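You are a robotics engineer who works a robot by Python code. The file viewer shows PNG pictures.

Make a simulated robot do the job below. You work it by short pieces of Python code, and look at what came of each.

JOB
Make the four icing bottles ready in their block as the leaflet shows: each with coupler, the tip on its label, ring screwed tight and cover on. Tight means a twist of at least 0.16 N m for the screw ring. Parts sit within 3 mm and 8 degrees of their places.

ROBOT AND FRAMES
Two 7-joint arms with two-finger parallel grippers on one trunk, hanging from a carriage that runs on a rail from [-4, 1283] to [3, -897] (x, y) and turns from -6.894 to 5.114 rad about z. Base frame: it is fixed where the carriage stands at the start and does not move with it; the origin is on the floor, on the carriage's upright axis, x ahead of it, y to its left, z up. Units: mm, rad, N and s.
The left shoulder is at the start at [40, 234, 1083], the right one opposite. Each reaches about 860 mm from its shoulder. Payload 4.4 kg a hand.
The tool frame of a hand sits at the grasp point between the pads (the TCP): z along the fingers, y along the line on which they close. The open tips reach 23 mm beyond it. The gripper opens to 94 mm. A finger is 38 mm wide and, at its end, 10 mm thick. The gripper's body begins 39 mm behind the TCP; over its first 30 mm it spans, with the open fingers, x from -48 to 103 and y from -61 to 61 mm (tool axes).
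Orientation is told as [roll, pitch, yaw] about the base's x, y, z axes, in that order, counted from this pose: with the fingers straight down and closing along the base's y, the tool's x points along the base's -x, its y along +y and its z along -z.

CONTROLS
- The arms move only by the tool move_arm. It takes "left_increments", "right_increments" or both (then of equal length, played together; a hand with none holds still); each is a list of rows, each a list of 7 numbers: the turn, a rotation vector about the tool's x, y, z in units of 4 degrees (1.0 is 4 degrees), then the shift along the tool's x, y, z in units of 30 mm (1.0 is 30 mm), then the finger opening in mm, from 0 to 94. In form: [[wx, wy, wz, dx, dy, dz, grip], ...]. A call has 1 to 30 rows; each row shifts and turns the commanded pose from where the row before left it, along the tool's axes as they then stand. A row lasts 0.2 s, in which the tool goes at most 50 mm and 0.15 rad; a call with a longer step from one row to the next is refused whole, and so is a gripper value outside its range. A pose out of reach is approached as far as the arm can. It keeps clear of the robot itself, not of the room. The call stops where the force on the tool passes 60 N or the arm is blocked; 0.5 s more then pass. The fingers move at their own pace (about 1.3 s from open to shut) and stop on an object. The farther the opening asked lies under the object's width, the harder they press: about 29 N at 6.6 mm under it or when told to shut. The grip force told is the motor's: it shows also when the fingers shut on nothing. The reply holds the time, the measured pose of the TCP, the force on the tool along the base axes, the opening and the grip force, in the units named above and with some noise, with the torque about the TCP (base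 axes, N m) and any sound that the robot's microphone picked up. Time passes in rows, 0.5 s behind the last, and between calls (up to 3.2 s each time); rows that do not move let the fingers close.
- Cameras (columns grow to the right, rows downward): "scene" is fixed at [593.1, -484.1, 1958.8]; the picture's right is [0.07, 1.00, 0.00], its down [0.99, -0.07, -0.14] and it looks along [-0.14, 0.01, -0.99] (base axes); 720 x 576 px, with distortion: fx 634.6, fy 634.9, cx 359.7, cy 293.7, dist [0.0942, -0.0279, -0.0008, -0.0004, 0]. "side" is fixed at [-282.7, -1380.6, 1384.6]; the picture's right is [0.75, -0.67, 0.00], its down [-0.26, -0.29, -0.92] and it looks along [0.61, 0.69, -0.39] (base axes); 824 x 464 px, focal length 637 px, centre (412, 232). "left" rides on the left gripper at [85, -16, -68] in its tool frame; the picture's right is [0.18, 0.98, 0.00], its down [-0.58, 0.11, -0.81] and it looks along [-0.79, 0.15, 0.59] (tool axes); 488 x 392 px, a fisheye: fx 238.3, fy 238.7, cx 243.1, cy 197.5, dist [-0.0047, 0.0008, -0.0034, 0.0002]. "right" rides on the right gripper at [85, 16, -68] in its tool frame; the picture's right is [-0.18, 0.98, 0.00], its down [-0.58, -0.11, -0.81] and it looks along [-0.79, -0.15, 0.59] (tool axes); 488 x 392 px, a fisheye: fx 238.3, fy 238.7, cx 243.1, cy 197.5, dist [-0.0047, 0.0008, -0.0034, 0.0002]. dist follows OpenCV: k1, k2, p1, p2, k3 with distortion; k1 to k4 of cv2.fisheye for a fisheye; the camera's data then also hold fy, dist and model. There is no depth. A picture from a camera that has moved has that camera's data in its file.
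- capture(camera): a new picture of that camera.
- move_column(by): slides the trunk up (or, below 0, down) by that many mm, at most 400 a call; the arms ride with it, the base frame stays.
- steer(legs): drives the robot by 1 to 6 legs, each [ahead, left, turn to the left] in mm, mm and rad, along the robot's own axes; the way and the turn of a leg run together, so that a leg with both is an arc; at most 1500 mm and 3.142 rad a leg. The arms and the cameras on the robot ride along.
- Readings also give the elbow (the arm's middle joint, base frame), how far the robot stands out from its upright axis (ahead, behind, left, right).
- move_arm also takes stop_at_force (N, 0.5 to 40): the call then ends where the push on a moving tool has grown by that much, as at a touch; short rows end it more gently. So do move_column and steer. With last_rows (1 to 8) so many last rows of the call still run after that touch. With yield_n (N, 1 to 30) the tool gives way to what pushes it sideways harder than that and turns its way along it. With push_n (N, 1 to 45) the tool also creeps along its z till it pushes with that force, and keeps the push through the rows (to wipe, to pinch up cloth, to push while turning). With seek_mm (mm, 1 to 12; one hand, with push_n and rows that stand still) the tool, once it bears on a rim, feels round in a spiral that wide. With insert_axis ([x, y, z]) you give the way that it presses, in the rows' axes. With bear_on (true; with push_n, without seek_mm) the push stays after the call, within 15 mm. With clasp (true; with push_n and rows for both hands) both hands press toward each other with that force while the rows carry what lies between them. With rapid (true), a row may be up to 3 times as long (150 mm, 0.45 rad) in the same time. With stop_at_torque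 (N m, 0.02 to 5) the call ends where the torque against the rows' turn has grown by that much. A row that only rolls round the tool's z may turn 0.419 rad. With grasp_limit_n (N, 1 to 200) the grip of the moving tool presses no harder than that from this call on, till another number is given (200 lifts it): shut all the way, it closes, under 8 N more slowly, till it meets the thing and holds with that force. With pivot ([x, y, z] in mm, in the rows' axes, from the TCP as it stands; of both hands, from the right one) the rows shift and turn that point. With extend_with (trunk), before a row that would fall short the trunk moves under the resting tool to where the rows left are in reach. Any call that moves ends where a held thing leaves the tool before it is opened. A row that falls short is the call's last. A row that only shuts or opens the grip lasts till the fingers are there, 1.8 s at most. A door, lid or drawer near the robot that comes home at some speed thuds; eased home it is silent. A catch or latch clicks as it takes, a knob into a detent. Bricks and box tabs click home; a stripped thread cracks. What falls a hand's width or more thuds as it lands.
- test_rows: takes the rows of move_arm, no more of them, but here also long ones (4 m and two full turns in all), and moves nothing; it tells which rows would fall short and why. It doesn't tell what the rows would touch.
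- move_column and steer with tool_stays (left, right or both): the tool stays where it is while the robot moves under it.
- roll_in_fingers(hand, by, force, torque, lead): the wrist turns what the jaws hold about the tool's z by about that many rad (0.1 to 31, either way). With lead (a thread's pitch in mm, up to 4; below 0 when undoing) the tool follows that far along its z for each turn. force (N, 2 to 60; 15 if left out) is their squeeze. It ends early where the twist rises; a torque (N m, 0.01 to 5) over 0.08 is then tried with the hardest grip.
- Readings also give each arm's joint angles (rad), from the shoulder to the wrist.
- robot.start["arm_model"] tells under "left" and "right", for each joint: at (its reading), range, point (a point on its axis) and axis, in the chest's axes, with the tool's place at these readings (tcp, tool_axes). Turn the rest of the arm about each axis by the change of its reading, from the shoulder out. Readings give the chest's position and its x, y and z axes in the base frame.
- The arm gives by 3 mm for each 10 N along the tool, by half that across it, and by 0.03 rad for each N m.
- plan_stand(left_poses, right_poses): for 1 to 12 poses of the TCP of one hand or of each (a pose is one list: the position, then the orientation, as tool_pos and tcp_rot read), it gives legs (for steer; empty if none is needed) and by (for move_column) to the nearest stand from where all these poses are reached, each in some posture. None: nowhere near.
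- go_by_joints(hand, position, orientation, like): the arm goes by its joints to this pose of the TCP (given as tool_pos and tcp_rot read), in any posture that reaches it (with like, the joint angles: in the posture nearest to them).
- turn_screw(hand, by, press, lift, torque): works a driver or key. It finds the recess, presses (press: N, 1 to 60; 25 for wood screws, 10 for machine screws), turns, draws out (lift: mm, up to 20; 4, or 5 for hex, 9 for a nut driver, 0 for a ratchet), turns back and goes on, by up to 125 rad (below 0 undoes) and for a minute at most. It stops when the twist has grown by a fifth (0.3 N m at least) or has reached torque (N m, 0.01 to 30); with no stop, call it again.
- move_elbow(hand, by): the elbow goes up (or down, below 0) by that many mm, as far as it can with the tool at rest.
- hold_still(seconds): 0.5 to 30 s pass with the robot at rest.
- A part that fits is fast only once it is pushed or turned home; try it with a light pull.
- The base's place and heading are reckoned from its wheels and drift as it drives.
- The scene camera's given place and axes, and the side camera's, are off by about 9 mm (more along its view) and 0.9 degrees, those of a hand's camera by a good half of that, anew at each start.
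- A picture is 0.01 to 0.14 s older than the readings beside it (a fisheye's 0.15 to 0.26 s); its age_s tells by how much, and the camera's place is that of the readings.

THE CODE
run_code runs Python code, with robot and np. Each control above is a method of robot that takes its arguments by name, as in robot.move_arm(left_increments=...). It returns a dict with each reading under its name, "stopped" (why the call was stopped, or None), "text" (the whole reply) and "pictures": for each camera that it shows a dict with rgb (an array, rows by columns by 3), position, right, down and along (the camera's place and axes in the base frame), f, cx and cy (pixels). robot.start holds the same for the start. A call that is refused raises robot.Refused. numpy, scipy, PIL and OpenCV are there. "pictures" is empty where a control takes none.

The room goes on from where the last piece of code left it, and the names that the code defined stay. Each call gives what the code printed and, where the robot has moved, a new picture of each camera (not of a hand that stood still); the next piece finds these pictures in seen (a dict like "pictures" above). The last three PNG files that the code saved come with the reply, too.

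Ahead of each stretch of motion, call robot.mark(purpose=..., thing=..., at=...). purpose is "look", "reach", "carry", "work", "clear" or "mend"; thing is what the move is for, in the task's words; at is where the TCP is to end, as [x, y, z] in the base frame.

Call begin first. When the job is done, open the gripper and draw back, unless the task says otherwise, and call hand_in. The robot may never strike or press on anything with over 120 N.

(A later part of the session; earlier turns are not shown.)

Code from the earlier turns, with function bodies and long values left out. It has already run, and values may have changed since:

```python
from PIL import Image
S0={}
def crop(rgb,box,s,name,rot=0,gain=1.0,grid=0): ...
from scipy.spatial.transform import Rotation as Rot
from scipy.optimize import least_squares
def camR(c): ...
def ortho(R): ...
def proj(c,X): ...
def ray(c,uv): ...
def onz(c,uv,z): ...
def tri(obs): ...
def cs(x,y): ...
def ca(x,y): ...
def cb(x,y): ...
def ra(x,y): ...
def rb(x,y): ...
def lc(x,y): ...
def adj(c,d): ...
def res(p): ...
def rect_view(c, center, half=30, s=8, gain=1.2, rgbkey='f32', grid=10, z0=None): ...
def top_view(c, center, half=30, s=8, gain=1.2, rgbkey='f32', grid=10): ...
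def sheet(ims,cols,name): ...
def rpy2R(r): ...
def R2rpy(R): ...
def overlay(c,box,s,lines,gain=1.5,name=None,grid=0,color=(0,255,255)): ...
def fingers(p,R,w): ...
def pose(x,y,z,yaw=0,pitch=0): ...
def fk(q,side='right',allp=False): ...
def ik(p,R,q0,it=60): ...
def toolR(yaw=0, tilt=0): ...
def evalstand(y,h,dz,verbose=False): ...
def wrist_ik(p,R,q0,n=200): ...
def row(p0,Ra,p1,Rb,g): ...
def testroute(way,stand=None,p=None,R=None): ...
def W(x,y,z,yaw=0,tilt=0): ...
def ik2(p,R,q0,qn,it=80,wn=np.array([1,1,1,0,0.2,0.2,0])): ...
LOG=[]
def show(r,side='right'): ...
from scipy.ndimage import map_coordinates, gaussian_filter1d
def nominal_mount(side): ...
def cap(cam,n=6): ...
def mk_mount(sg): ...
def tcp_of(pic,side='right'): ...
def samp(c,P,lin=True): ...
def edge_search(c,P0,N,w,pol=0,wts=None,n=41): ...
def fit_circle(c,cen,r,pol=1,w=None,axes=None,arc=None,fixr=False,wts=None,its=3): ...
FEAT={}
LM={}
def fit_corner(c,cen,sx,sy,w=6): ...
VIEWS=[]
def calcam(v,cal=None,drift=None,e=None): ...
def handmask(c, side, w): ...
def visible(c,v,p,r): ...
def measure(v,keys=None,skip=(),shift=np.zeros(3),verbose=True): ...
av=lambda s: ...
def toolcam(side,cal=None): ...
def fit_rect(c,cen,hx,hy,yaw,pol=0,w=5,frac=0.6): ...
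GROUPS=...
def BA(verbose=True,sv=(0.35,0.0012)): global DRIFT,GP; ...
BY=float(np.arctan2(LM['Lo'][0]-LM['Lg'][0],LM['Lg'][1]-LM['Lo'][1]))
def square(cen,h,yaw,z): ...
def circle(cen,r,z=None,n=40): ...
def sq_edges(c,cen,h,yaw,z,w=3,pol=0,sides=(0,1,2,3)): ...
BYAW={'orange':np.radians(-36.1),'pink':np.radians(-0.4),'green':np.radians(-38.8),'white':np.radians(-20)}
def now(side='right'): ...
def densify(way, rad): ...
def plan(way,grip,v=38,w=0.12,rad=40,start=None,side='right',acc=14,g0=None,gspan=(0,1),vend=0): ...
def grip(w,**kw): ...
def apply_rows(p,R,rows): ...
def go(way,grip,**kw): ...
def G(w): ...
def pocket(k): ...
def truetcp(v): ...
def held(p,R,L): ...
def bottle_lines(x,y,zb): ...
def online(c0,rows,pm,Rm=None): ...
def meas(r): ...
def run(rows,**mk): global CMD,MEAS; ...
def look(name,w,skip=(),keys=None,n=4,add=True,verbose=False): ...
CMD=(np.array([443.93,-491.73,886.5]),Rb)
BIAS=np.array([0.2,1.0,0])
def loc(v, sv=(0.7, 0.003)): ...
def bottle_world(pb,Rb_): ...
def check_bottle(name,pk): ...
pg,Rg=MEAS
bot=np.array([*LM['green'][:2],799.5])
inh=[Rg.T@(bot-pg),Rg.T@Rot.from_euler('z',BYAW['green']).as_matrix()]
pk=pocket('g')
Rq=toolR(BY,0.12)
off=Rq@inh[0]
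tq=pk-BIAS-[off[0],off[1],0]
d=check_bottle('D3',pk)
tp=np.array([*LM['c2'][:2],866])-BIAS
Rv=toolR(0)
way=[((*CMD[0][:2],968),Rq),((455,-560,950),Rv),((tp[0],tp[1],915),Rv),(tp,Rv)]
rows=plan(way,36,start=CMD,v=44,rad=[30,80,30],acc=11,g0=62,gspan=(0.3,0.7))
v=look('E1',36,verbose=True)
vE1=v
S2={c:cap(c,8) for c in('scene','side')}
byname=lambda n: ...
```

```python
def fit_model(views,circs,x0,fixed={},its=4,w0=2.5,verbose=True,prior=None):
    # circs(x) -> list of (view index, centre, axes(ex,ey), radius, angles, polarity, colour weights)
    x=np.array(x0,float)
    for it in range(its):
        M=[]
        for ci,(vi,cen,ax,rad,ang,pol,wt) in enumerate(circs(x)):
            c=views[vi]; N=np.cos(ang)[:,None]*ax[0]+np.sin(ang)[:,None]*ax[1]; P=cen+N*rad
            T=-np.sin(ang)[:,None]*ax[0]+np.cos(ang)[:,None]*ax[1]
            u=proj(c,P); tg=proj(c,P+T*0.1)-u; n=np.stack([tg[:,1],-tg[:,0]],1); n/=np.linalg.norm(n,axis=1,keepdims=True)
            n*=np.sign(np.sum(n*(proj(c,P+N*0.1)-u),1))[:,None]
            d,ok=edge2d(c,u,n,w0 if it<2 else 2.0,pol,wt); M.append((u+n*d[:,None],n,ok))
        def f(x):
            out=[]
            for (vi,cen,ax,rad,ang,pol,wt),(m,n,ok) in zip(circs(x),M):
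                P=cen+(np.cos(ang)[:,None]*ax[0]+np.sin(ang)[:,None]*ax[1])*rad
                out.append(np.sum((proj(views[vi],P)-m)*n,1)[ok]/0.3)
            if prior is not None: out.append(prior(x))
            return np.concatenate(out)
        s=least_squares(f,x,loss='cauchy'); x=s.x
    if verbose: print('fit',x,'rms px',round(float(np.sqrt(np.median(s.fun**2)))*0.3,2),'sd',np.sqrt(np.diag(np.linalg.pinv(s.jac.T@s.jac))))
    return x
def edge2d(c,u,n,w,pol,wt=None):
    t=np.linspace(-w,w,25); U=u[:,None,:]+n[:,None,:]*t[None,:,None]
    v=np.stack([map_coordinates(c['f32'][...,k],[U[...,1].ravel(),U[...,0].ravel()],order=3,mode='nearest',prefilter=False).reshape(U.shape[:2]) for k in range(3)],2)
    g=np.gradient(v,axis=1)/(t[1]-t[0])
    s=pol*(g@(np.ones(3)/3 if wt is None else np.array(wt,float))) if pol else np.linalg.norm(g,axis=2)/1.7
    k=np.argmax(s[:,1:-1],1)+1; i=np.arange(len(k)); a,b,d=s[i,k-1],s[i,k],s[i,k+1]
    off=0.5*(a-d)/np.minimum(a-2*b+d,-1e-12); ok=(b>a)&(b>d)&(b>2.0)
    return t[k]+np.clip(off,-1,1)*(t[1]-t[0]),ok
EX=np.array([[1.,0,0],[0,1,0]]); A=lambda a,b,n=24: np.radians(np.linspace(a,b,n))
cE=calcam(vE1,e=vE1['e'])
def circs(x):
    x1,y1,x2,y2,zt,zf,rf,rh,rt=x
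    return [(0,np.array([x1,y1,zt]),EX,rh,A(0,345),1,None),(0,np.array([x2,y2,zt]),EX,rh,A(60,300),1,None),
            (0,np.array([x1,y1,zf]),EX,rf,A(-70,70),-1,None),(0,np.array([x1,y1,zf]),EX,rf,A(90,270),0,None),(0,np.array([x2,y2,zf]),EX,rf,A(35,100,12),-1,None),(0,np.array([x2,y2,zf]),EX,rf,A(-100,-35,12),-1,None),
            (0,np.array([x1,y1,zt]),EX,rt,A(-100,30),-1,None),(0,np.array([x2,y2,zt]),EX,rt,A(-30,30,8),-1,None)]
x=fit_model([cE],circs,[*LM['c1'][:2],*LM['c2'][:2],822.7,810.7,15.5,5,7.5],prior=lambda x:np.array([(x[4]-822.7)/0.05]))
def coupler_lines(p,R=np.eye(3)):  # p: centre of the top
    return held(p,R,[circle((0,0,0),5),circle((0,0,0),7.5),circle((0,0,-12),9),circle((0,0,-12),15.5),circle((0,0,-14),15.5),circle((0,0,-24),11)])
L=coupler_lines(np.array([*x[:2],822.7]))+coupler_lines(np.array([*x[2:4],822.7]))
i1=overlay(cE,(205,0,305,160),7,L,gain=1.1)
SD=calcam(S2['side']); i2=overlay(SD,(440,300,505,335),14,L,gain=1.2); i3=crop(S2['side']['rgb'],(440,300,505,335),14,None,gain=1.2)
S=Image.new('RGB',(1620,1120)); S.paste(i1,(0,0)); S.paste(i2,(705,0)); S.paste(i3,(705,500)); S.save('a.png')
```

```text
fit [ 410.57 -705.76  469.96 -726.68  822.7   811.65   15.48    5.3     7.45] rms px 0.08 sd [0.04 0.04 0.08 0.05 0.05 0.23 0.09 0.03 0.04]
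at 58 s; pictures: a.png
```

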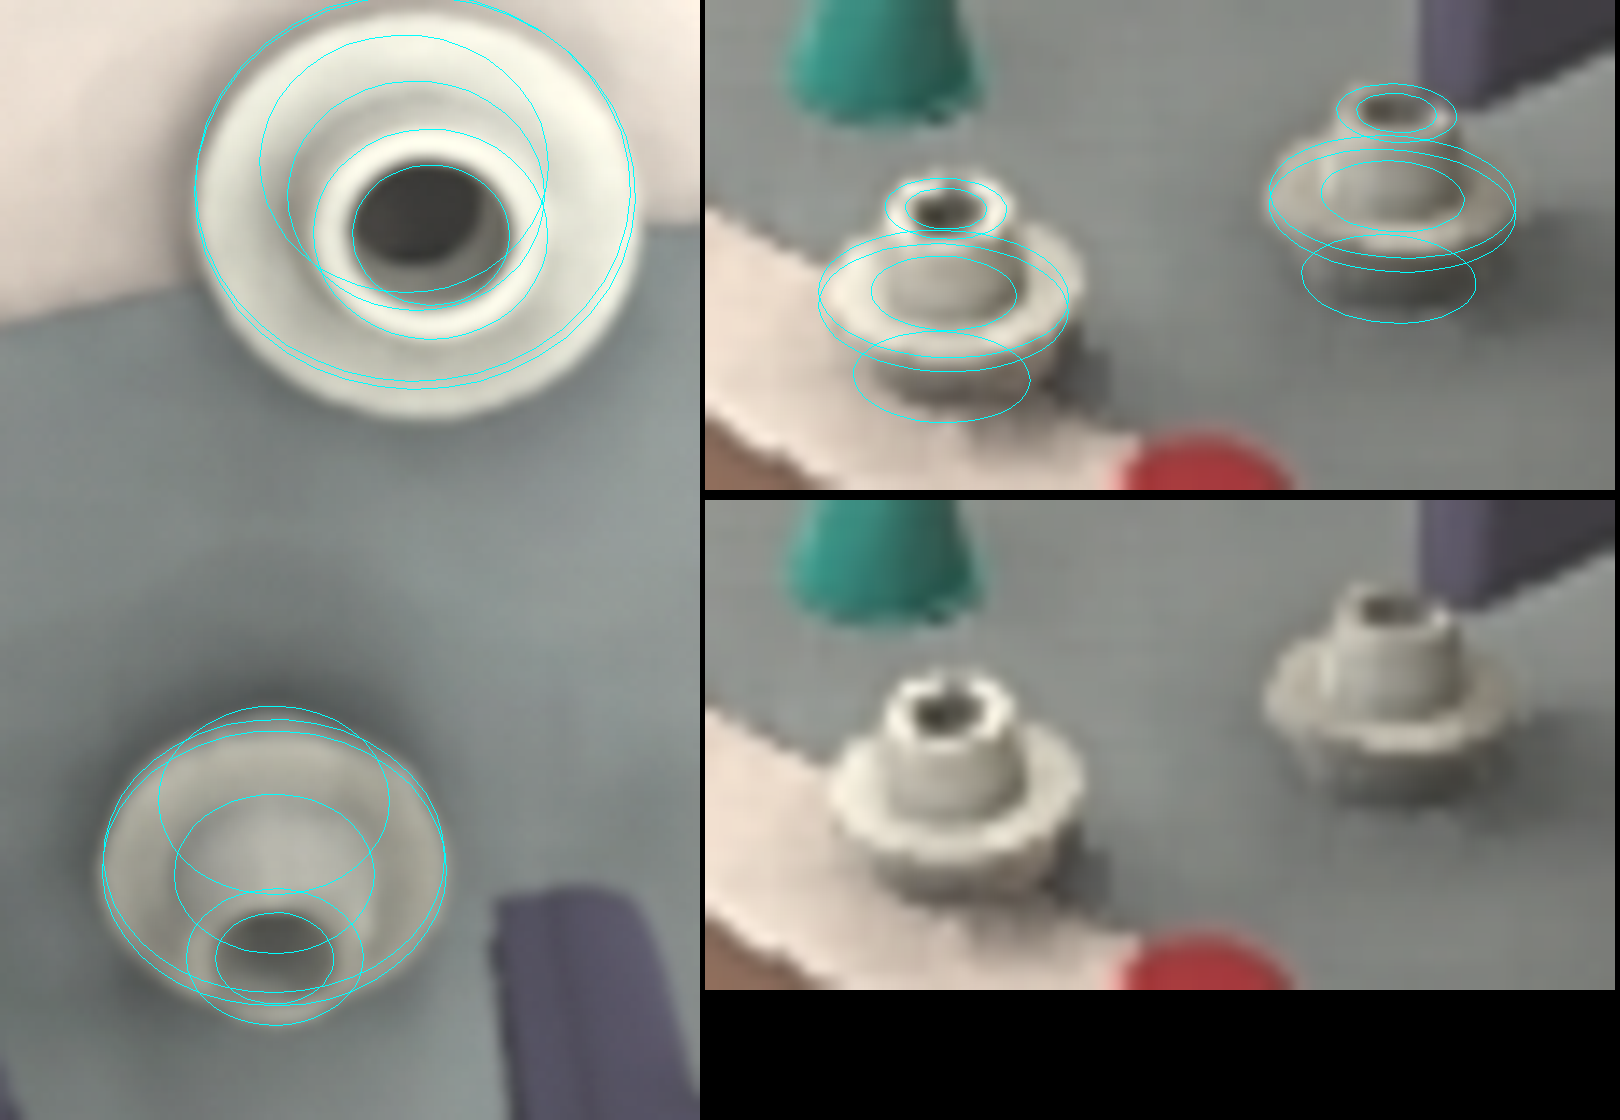

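```python
GROUPS[:]=[['matA','matB','matC'],['tabNR','tabFR'],['Lg','Lw','Lp','Lo'],['blk1','blk2','blk3','blk4'],['white','green','orange','pink'],['c2','c3'],['r3','r4'],['teal','blue'],['yellow','black'],['v1','v3','v4'],['Ng','Nw','Np','No']]
BA(sv=(0.8,0.002),verbose=False)
for k in LM: print(k,LM[k],end='; ')
print()
cE=calcam(vE1,e=vE1['e']); SD=calcam(S0['side']); SC=calcam(S0['scene'])
def axes_of(a,b):  # tilt toward +x by a, toward +y by b
    R=Rot.from_rotvec([-b,a,0]).as_matrix(); return R,R.T[:2]
def circs(x):
    R,ax=axes_of(x[3],x[4]); top=x[:3]; fl=top-R[:,2]*x[5]
    return [(0,top,ax,5.3,A(0,345),1,None),(0,fl,ax,15.5,A(-80,80),-1,None),(0,fl,ax,15.5,A(100,260),0,None),(1,top,ax,5.0,A(0,345),1,None),(2,top,ax,4.6,A(0,345),1,None),(2,fl,ax,15.5,A(110,340),-1,None),(1,fl,ax,15.5,A(-60,60),-1,None)]
x=fit_model([cE,SC,SD],circs,[*LM['c1'],-0.13,0,11.3],prior=lambda x:np.array([(x[5]-11.3)/0.3]),w0=3); xc1=x; print(np.degrees(x[3:5]))
R,ax=axes_of(*x[3:5]); L=coupler_lines(x[:3],R)
i1=overlay(cE,(225,0,305,70),8,L,gain=1.0); i2=overlay(SD,(440,305,475,335),16,L,gain=1.2)
ims=[i1,i2]+[rect_view(SD,[*LM[k][:2],812],32,8) for k in ('r1','r2','r3')]+[crop(vE1['rgb'],(15,45,95,125),7,None,gain=1.1)]
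sheet(ims,3,'a.png')
```

```text
Lg [ 401.39 -211.74  843.62]; Lw [ 402.59 -301.79  843.57]; Lp [ 403.71 -391.62  843.64]; Lo [ 404.89 -481.42  843.65]; r1 [ 403.14 -842.99  818.23]; r2 [ 604.51 -584.29  818.64]; r3 [ 614.24 -432.56  817.81]; r4 [ 647.11 -291.02  817.81]; white [ 562.17 -285.2   893.21]; green [ 730.25 -353.09  893.22]; orange [ 645.09 -501.25  893.2 ]; pink [ 741.17 -528.02  893.21]; c1 [ 410.61 -705.7   822.54]; c2 [ 469.6  -726.56  823.21]; c3 [ 651.61 -823.14  823.2 ]; c4 [ 736.92 -790.75  821.08]; matA [ 417.84 -595.83  798.88]; matB [ 698.24 -595.4   798.81]; matC [ 698.13 -855.61  798.82]; teal [ 456.75 -649.33  840.34]; blue [ 537.83 -828.47  840.34]; yellow [ 740.84 -641.2   838.52]; black [ 754.16 -712.1   838.47]; v1 [ 387.85 -770.36  823.14]; v2 [ 547.67 -645.63  826.46]; v3 [ 556.54 -527.29  823.11]; v4 [ 560.35 -368.72  823.17]; blk1 [ 392.99 -546.6   841.69]; blk2 [ 498.13 -544.62  841.57]; blk3 [ 490.55 -165.78  841.6 ]; blk4 [ 388.8  -167.12  841.59]; tabNR [ 383.9  -884.77  797.93]; tabFR [ 797.57 -884.39  797.86]; Ng [ 440.21 -220.92  905.23]; Nw [ 441.87 -310.6   905.28]; Np [ 443.1  -401.77  905.26]; No [ 444.39 -491.22  905.14]; 
fit [ 410.67 -705.71  822.19   -0.13    0.     10.93] rms px 0.09 sd [0.07 0.05 0.2  0.01 0.   0.27]
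[-7.58  0.09]
at 58 s; pictures: a.png
```

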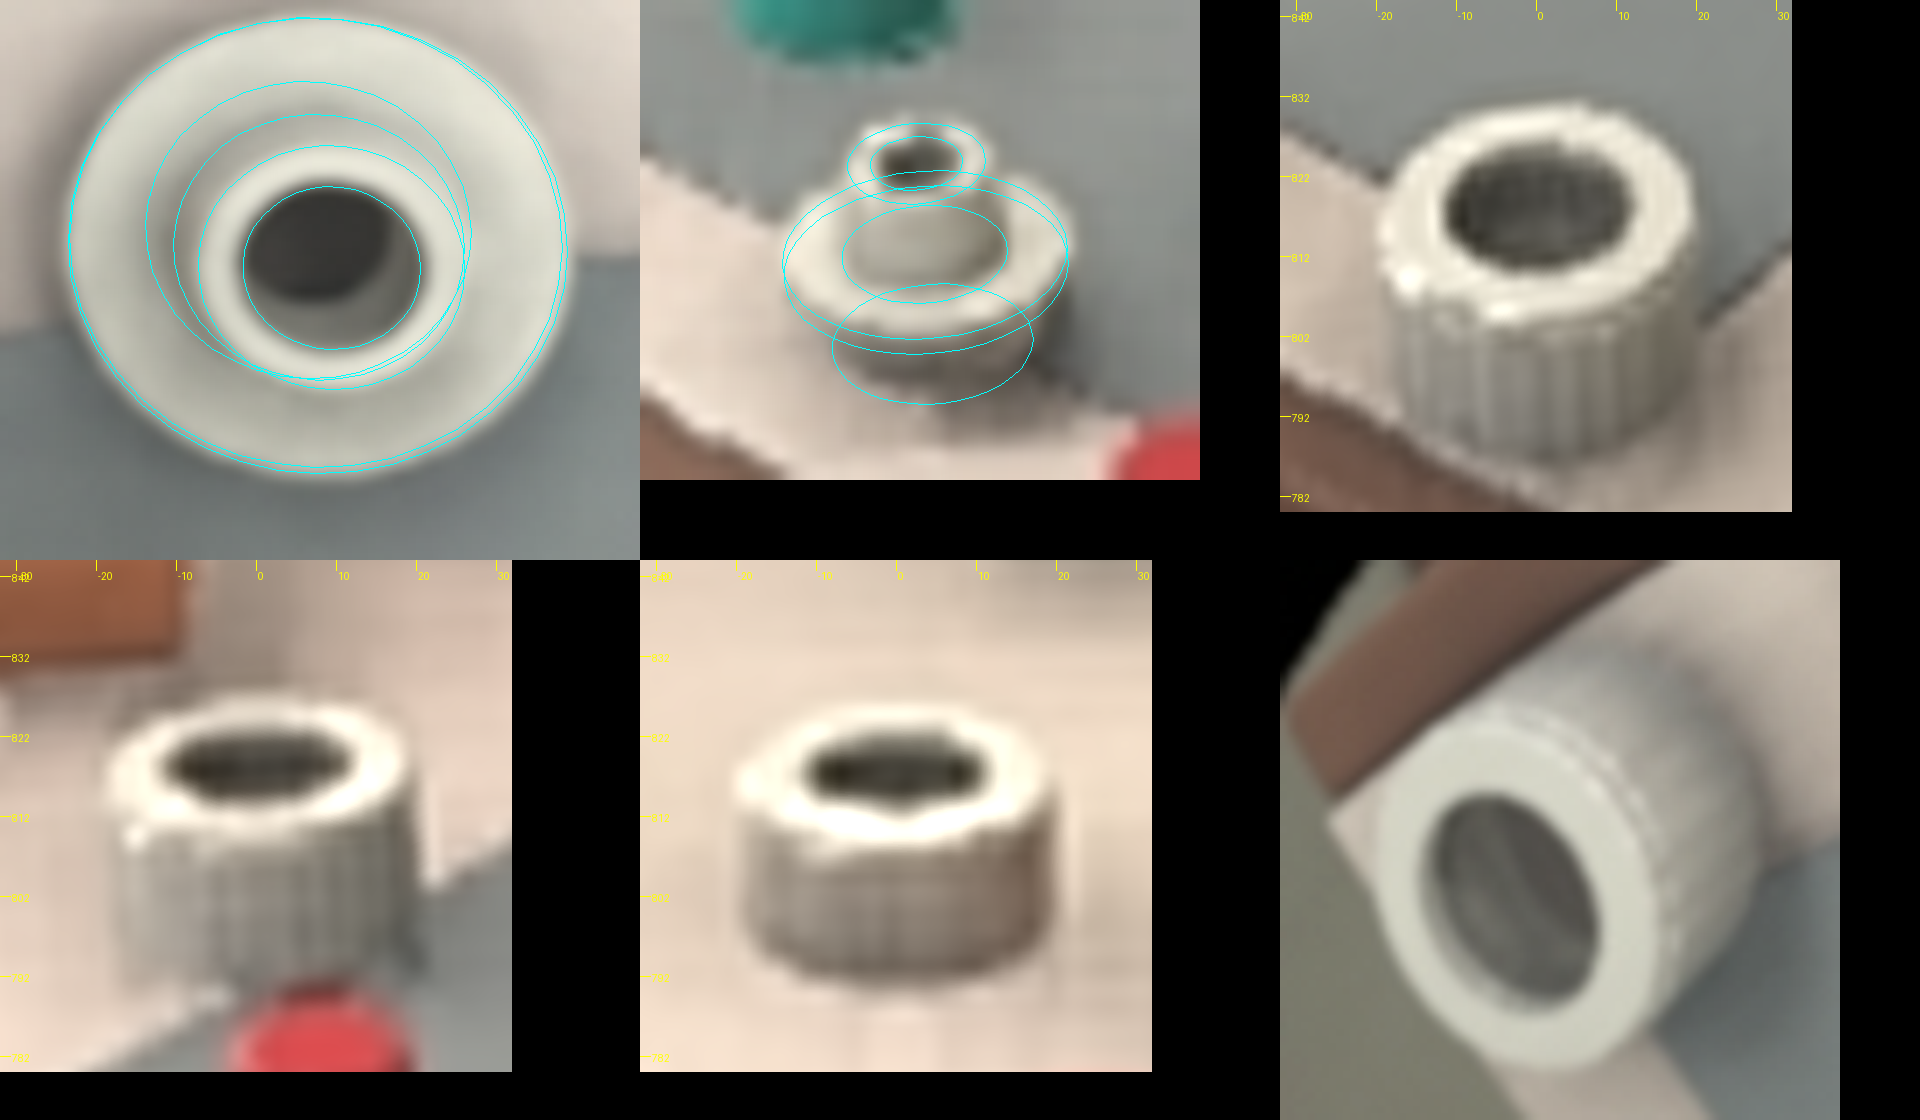

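```python
def cir_coupler(vi,top,R,full=True):
    ax=R.T[:2]; fl=top-R[:,2]*11
    return [(vi,top,ax,5.3,A(70,290),1,None),(vi,fl,ax,15.5,A(35,100,12),-1,None),(vi,fl,ax,15.5,A(-100,-35,12),-1,None),(vi,top,ax,7.45,A(-30,30,8),-1,None)]
x=fit_model([cE],lambda x:cir_coupler(0,x,np.eye(3)),LM['c2'],prior=lambda x:np.array([(x[2]-LM['c2'][2])/0.3]))
pt,Rt=truetcp(vE1); print(pt)
tgt=CMD[0]+(np.array([x[0],x[1],x[2]-11+1.7+22.6])-pt); print(tgt)
r=go([(tgt,Rv)],28,v=14,acc=8,tail=[G(28)])
v=look('E2',28,verbose=True,skip=('r3','r2','r4','c2','r1'))
p,R=loc(v); c=calcam(v,e=v['e'])
overlay(c,(190,110,300,220),8,coupler_lines(x)+fingers(p,R,28),gain=1.3,name='a.png')
s=cap('side',4); overlay(calcam(s),(465,275,515,330),14,coupler_lines(x)+fingers(p,R,28),gain=1.3,name='b.png')
```

```text
fit [ 469.77 -726.6   823.13] rms px 0.08 sd [0.22 0.05 0.26]
[ 468.65 -726.78  866.06]
[ 470.27 -727.35  836.37]
5 rows t 59.4 F [-1.0, 0.4, 6.7] T [0.0, 0.09, -0.02] w 28.6 ff 0.1 q [0.723, 1.497, -1.517, 1.997, 1.119, -0.894, 1.105] elb [336.5, -934.1, 1211.4]
   tcp [ 470.15 -725.31  837.11] [4.4, 0.6, 0.1] cmd [ 470.27 -727.35  836.37] [0.0, 0.0, -0.0] ["right joints allow a turn about the tool's z of: [1.92, -4.014]"]
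    c1 [1.26 0.21] 5.5 0.06 
   loc ['c1'] e [-1.07 -0.17 -0.22] [-0.27  1.06 -0.05] tcp [ 469.   -725.51  836.8 ] [4.09 1.64 0.06]
at 59 s; pictures: scene, right, side, a.png, b.png
```

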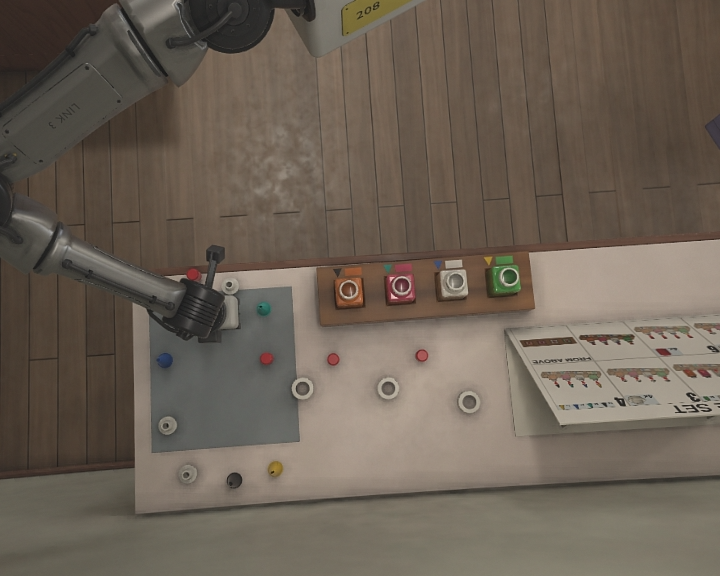

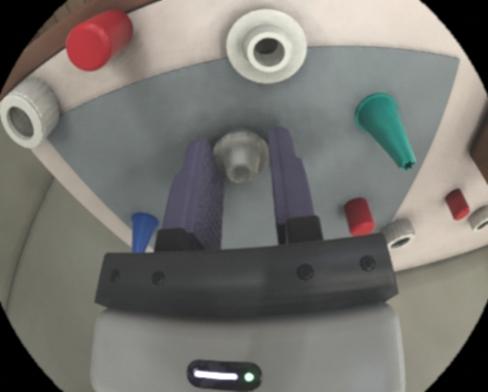

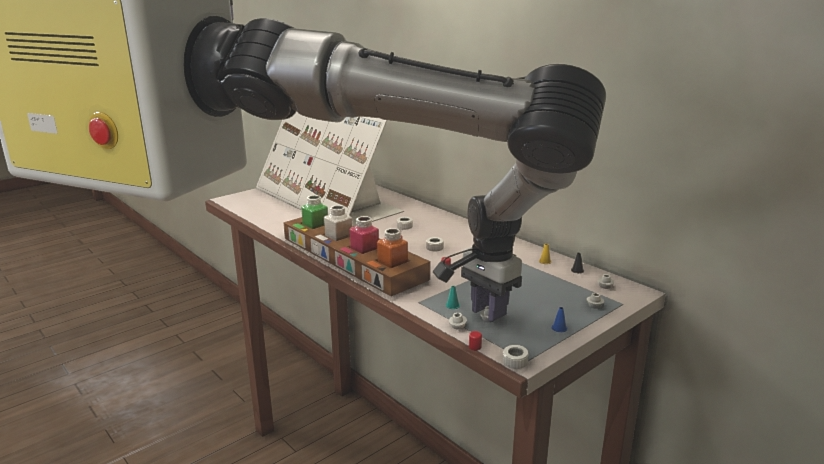

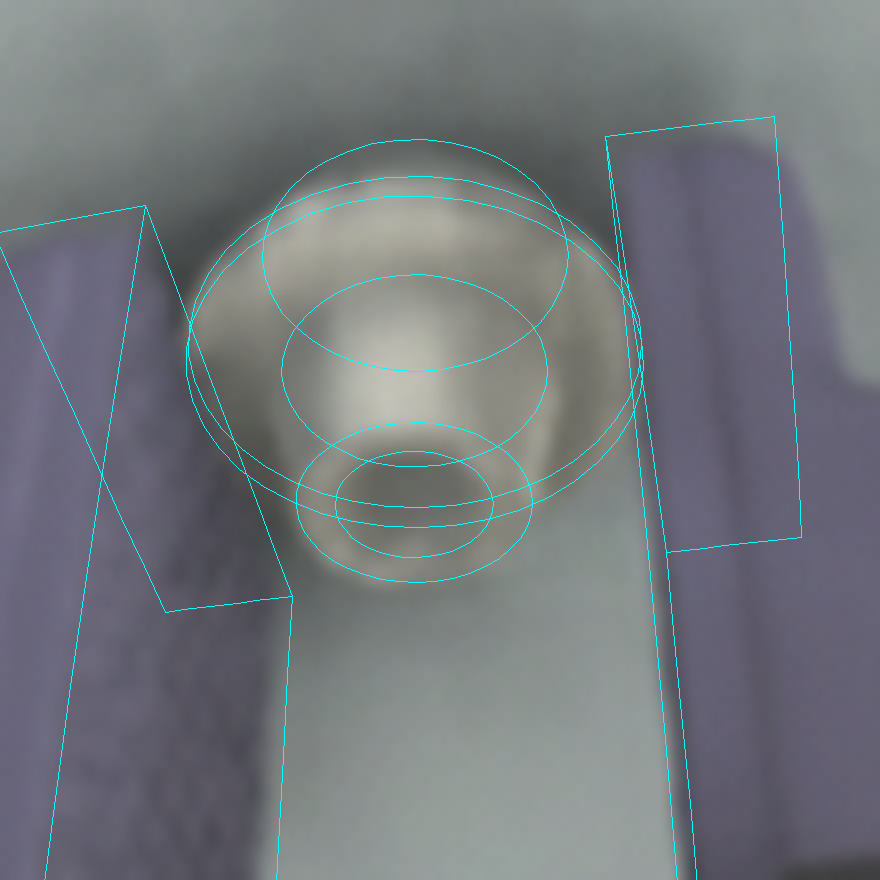

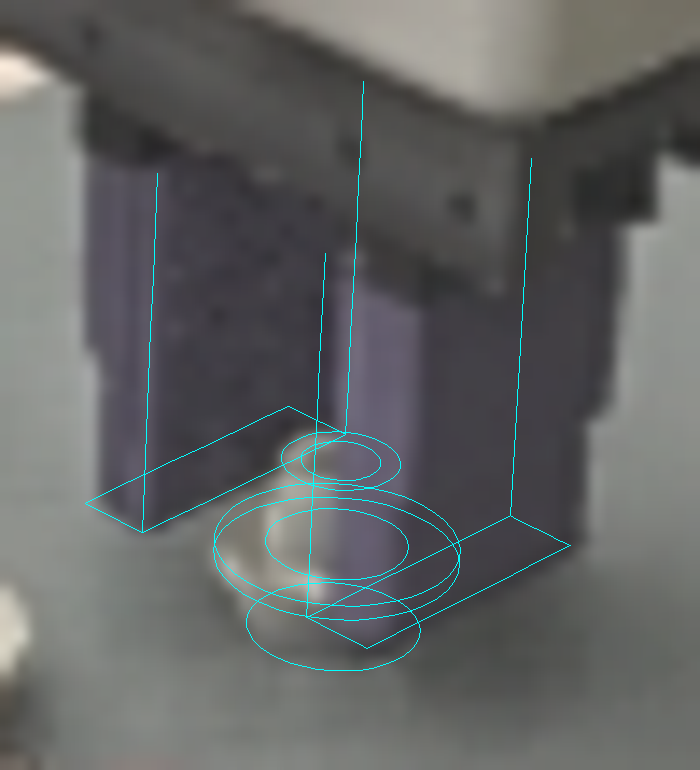

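```python
vE2=v
measure(v,keys=['c1','r1','matA'],verbose=True)
c=calcam(v); o=fit_circle(c,LM['r1'],12,1,w=4); print(o); o2=fit_corner(c,LM['matA'],1,-1); print(o2)
if o: v['obs']['r1']=proj(c,o[0])[0]
if o2: v['obs']['matA']=proj(c,o2[0])[0]
o2=fit_corner(cE,LM['matA'],1,-1); print(o2)
if o2: vE1['obs']['matA']=proj(cE,o2[0])[0]
BA(sv=(0.8,0.002),verbose=False)
for vv in (vE1,vE2): print(vv['name'],vv['e'][:3],vv['e'][3:]*1000,truetcp(vv)[0])
print(LM['c2'],LM['c1'],LM['matA'])
crop(vE2['rgb'],(195,115,290,200),10,'a.png',gain=1.8,grid=10)
print(LOG[-1]['text'])
```

```text
c1 [0.02 0.  ] 5.5 0.06 
(array([ 403.82, -843.93,  818.23]), np.float64(11.923179081935231), 0.7912643822543631, np.float64(0.9375))
(array([ 418.66, -593.1 ,  798.88]), 0, 0.1)
(array([ 417.32, -595.  ,  798.88]), 0, 0.1)
E1 [ 0.59 -0.    0.98] [-0.31 -0.5  -0.73] [ 469.02 -726.85  865.99]
E2 [-0.35 -0.01 -1.14] [-2.02 -0.07 -0.19] [ 469.8  -725.47  836.02]
[ 469.76 -726.57  823.47] [ 410.98 -705.72  822.84] [ 417.78 -595.61  799.41]
clock: 59.4
left_tool_pos: [323.8, -20.3, 1280.3]
left_tcp_rot: [0.002, -0.001, 0.449]
left_force: [-0.2, 0.9, -0.1]
left_torque: [-0.01, 0.0, -0.01]
left_grip_width: 93.9
left_finger_force: 0.1
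left_joint angles: [1.943, 0.831, -1.513, 1.881, 1.918, -1.805, 1.1]
left_elbow: [56.9, 150.2, 1357.1]
right_tool_pos: [469.0, -725.9, 836.8]
right_tcp_rot: [0.005, 0.001, 0.0]
right_force: [-1.0, 0.4, 6.7]
right_torque: [0.0, 0.09, -0.02]
right_grip_width: 28.6
right_finger_force: 0.1
right_joint angles: [0.723, 1.497, -1.517, 1.997, 1.119, -0.894, 1.105]
right_elbow: [336.5, -934.1, 1211.4]
right joints allow a turn about the tool's z of: [1.92, -4.014]
trunk travel left (down, up): [-472.0, 298.0]
robot x, y, heading: [3.9, -420.7, 0.444]
stands out: [517.0, 94.0, 560.0, 674.0]
chest position: [2.0, -421.8, 1256.8]
chest axes: [[0.9018, 0.4323, -0.0001], [-0.4323, 0.9018, 0.0], [0.0001, 0.0001, 1.0]]
at 59 s; pictures: a.png
```

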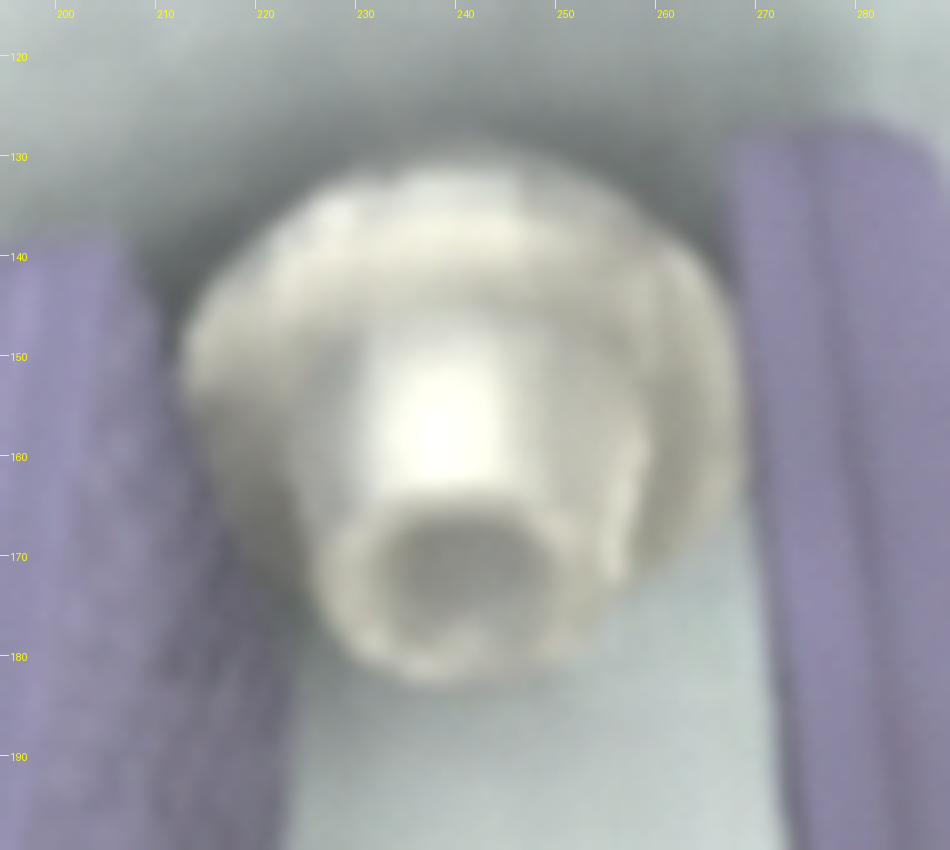

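```python
r=run([row(*CMD,CMD[0]+[0,-0.8,3.2],Rv,28),G(0)],grasp_limit_n=15)
v=look('E3',17,verbose=True,skip=('r3','r2','r4','c2','r1'))
TC=lambda v:{**toolcam('right'),'f32':v['f32'],'rgb':v['rgb']}
Rup=np.diag([-1.,1,-1])   # upright part seen from a tool that points down
def inhand_coupler(v,z0=12.5+2,tilt=0,sz=0.6,show_=True):
    tc=TC(v)
    def RR(x): return Rot.from_rotvec([x[3],x[4],0]).as_matrix()@Rot.from_euler('y',-tilt).as_matrix()@Rup
    def circs(x):
        R=RR(x); ax=R.T[:2]; top=x[:3]; fl=top-R[:,2]*10.8
        return [(0,top,ax,5.3,A(90,270),1,None),(0,top,ax,7.45,A(-40,40,10),-1,None),(0,fl-R[:,2]*2,ax,15.5,A(130,230,20),-1,None)]
    x=fit_model([tc],circs,[0,0,z0,0,0],prior=lambda x:np.array([(x[2]-z0)/sz,x[3]/0.02,x[4]/0.03,x[1]/0.5]),w0=4)
    if show_: overlay(tc,(195,115,290,200),10,coupler_lines(x[:3],RR(x)),gain=1.6,name='a.png')
    return x[:3],RR(x)
ih=inhand_coupler(v,z0=14.5)
```

```text
2 rows t 60.8 F [0.5, -0.6, 0.1] T [-0.03, 0.02, -0.01] w 17.2 ff 13.4 q [0.724, 1.503, -1.515, 1.997, 1.126, -0.894, 1.096] elb [333.6, -935.2, 1218.7]
   tcp [ 470.58 -727.34  838.89] [4.1, 1.0, 0.6] cmd [ 470.27 -728.15  839.57] [0.0, 0.0, 0.0] ["right joints allow a turn about the tool's z of: [1.92, -4.014]"]
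    c1 [ 0.43 -0.03] 5.5 0.06 
fit [ 7.13  1.89  7.48 -0.15  0.01] rms px 0.22 sd [0.39 0.15 0.43 0.02 0.01]
at 61 s; pictures: scene, right, side, a.png
```

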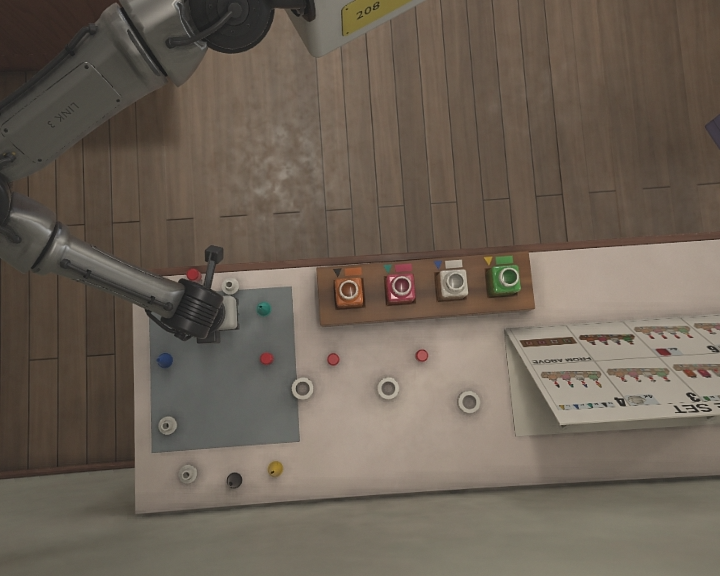

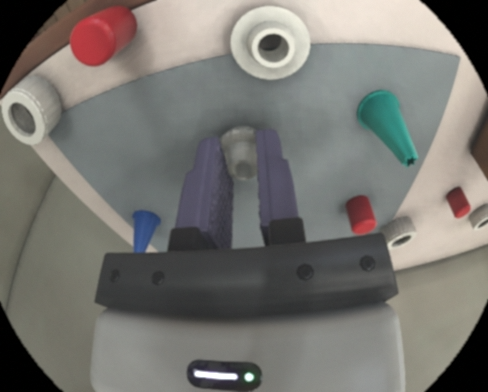

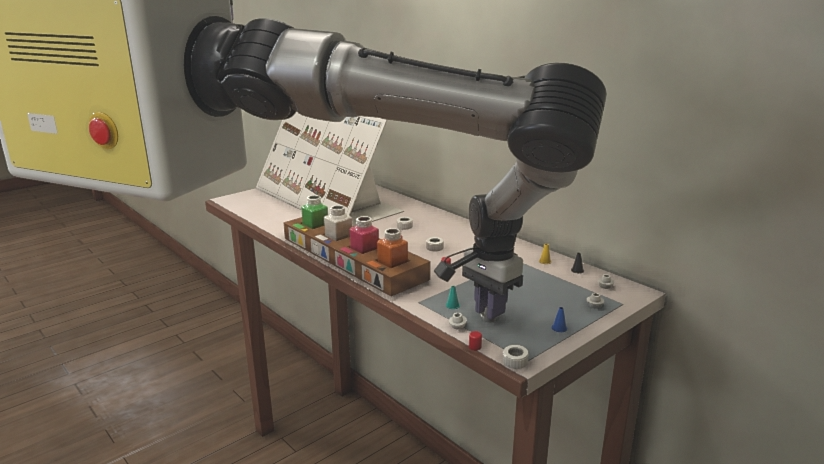

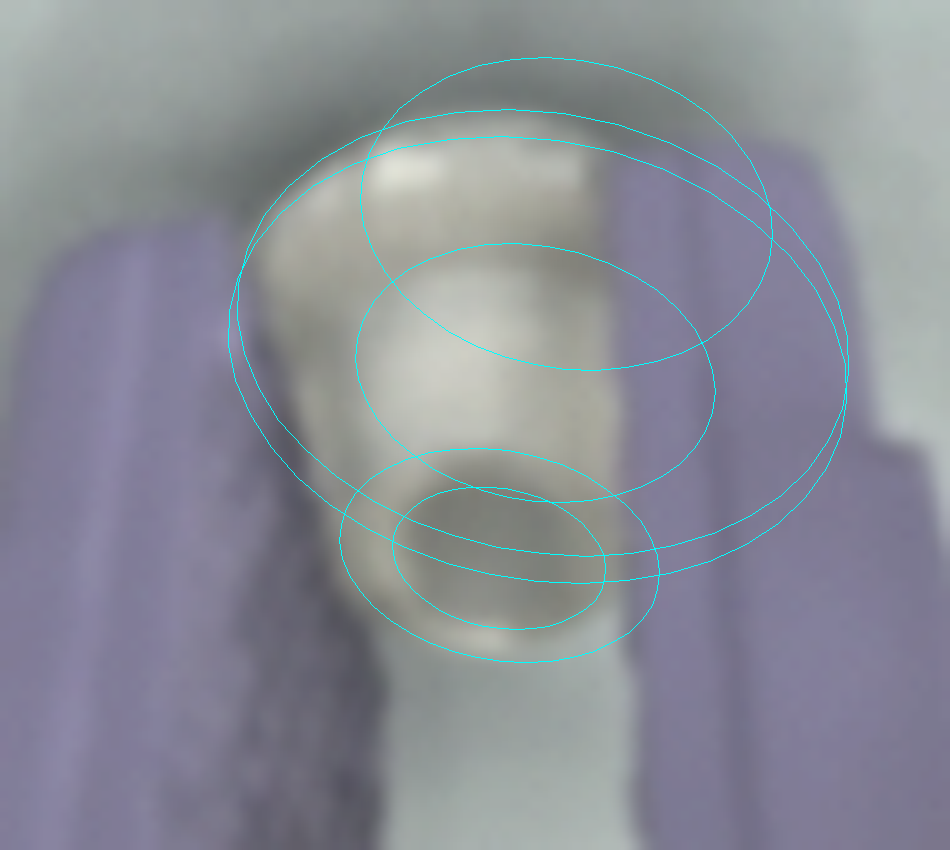

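```python
vE3=v
def inhand_coupler(v,z0=14.5,tilt=0,sz=0.3,x0=0,show_=True):
    tc=TC(v)
    def RR(x): return Rot.from_euler('y',x[1]-tilt).as_matrix()@Rup
    def top(x): return np.array([x[0],0,x[2]])
    def circs(x):
        R=RR(x); ax=R.T[:2]; t=top(x); fl=t-R[:,2]*10.8
        return [(0,t,ax,5.3,A(140,260,16),1,None),(0,t,ax,7.45,A(-30,10,8),-1,None),(0,fl-R[:,2]*2.2,ax,15.5,A(172,225,14),-1,None)]
    x=fit_model([tc],circs,[x0,0,z0],prior=lambda x:np.array([(x[2]-z0)/sz,x[1]/0.02]),w0=3)
    if show_: overlay(tc,(195,115,290,200),8,coupler_lines(top(x),RR(x)),gain=1.6,name='b.png')
    return top(x),RR(x)
p,R=loc(v); print('expected in hand',R.T@(LM['c2']-p))
ih=inhand_coupler(vE3,z0=15,show_=False)
for k in ('c2',): FEAT.pop(k,None)
N=LM['Ng']; tq=np.array([N[0],N[1],949])-BIAS
robot.mark(purpose='carry',thing='coupler into the neck of the green bottle',at=[*map(float,N[:2]),932])
Rq=toolR(0)
way=[((*CMD[0][:2],935),Rv),((455,-560,975),Rv),((*tq[:2],975),Rq),(tq,Rq)]
rows=plan(way,0,start=CMD,v=44,rad=[50,80,20],acc=10)
print(robot.test_rows(right_increments=rows)['text'])
r=run(rows+[G(0)])
v=look('E4',17,verbose=True,skip=('r3','r2','r4','r1','c1','c3','c4'))
p,R=loc(v)
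ih=inhand_coupler(v,z0=15)
crop(v['rgb'],(170,50,320,210),6,'a.png',gain=1.3,grid=10)
```

```text
loc ['c1'] e [-0.33  0.03 -0.1 ] [0.04 0.52 0.05] tcp [ 470.21 -727.31  838.74] [4.09 1.48 0.66]
expected in hand [ 0.43  0.67 15.28]
fit [ 2.34  0.   12.48] rms px 0.24 sd [0.3  0.01 0.33]
every row is in reach
20 rows t 65.1 F [0.2, -0.4, -0.2] T [0.0, -0.01, -0.01] w 17.2 ff 13.1 q [1.155, 0.311, -1.443, 1.674, 1.18, -1.6, 1.777] elb [477.2, -546.1, 1110.0]
   tcp [ 440.67 -222.03  948.49] [3.6, 1.6, -0.1] cmd [ 440.   -221.97  949.  ] [0.0, 0.0, 0.0] ["right joints allow a turn about the tool's z of: [1.396, -4.887]"]
    Lg [ 0.42 -0.83] [ 7.1 15.1] 0.05 
    Lw [ 0.37 -0.98] [ 7.2 15.3] 0.04 
    Lp [ 0.33 -0.96] [ 7.2 15.2] 0.07 
    Lo [ 0.39 -1.25] [ 7.2 15.3] 0.34 
    matB [ 1.37 -0.8 ] 0 0.1 
    Nw [ 0.46 -1.1 ] 12.1 0.12 
    Np [ 0.31 -1.1 ] 11.7 0.4 
    No [ 0.47 -1.28] 11.5 0.76 REJ
   loc ['Lg', 'Lw', 'Lp', 'Lo', 'matB', 'Nw', 'Np'] e [-0.11  0.83 -0.17] [-0.07  0.96 -0.26] tcp [ 440.49 -221.23  948.23] [ 3.5   2.61 -0.33]
fit [ 0.25  0.09 15.01] rms px 0.18 sd [0.23 0.03 0.29]
at 65 s; pictures: scene, right, side, b.png, a.png
```

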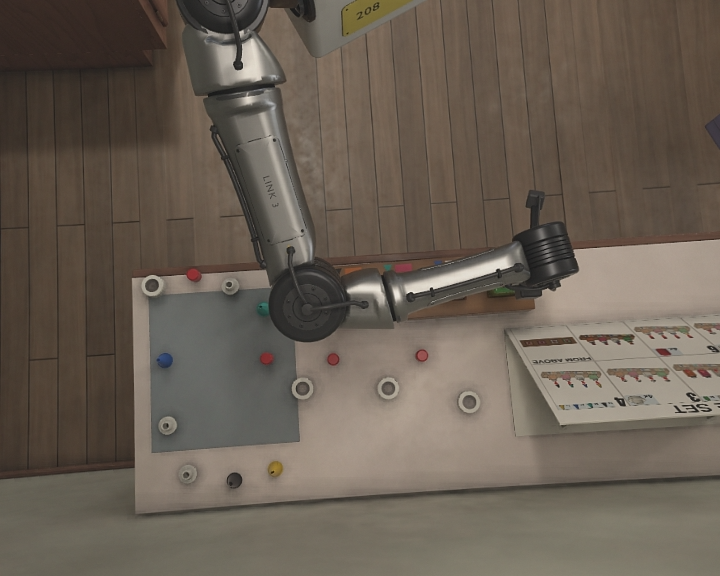

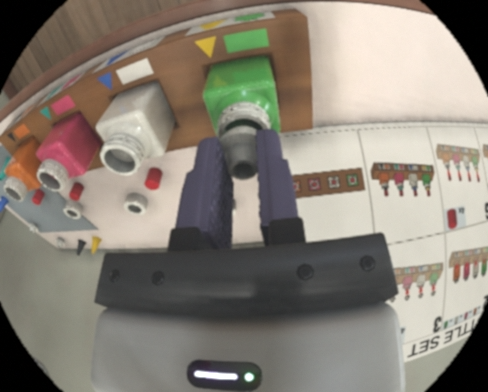

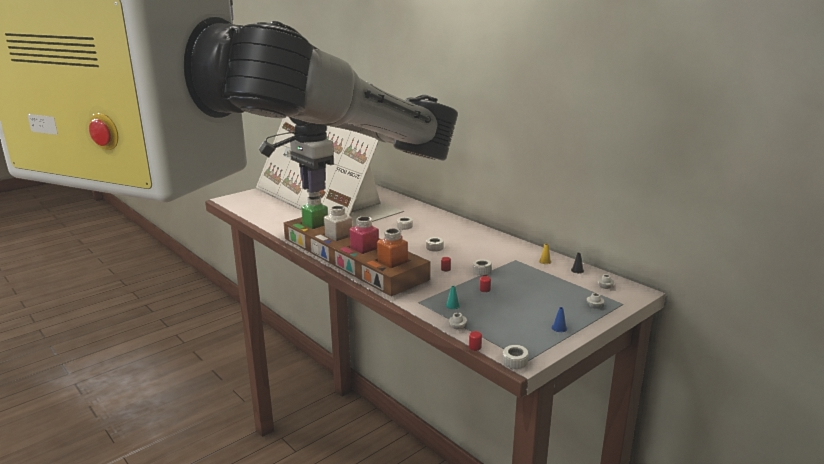

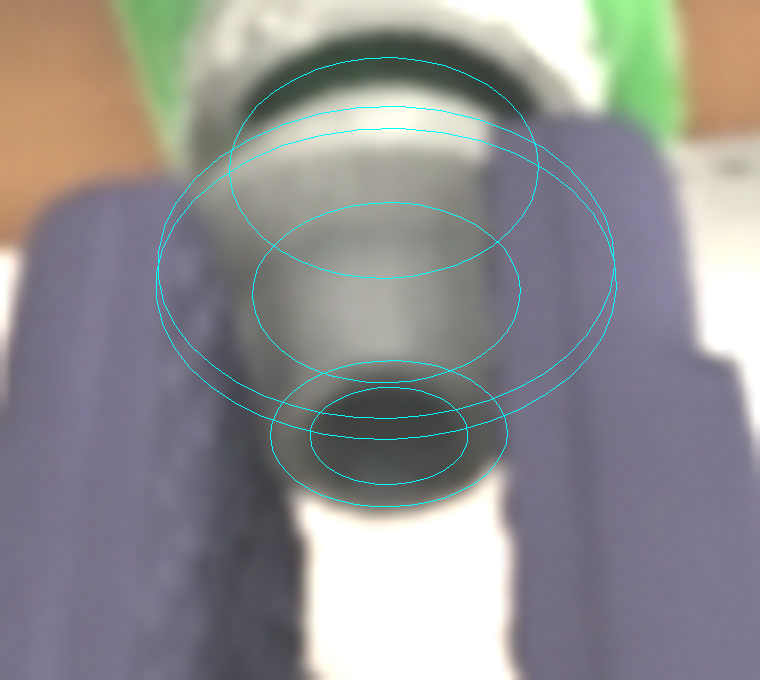

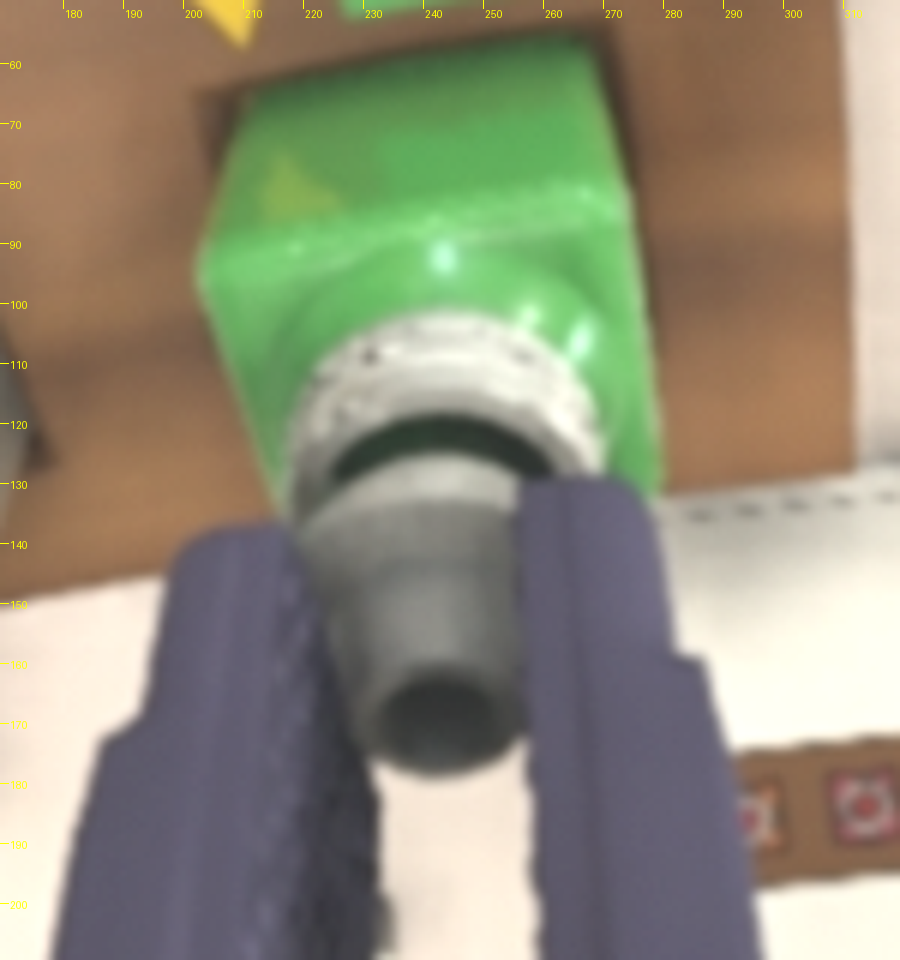

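```python
vE4=v
def fit_neck(v,N,ang=(125,235)):
    c=calcam(v,e=v['e'])
    x=fit_model([c],lambda x:[(0,np.array([x[0],x[1],N[2]]),EX,12.2,A(*ang),1,None)],N[:2],w0=3); return x
print(fit_neck(v,LM['Ng']),LM['Ng'])
ih=(np.array([0.43,0,15.3]),Rup)
top=p+R@ih[0]; bottom=top-R@ih[1]@[0,0,23]; print('plug bottom',bottom)
L=coupler_lines(top,R@ih[1])+[circle(LM['Ng'],12.2),circle(LM['Ng'],15.5)]
i1=overlay(calcam(v,e=v['e']),(195,95,290,200),8,L,gain=1.3)
s=cap('side',6); u=proj(calcam(s),bottom)[0].astype(int); box=(u[0]-20,u[1]-25,u[0]+20,u[1]+25)
i2=overlay(calcam(s),box,16,L,gain=1.3); i3=crop(s['rgb'],box,16,None,gain=1.3); sheet([i1,i2,i3],3,'a.png')
```

```text
fit [ 440.52 -221.11] rms px 0.04 sd [0.05 0.08]
[ 440.52 -221.11] [ 440.2  -220.97  905.28]
plug bottom [ 439.96 -221.1   909.94]
at 65 s; pictures: none, as the robot has not moved
```

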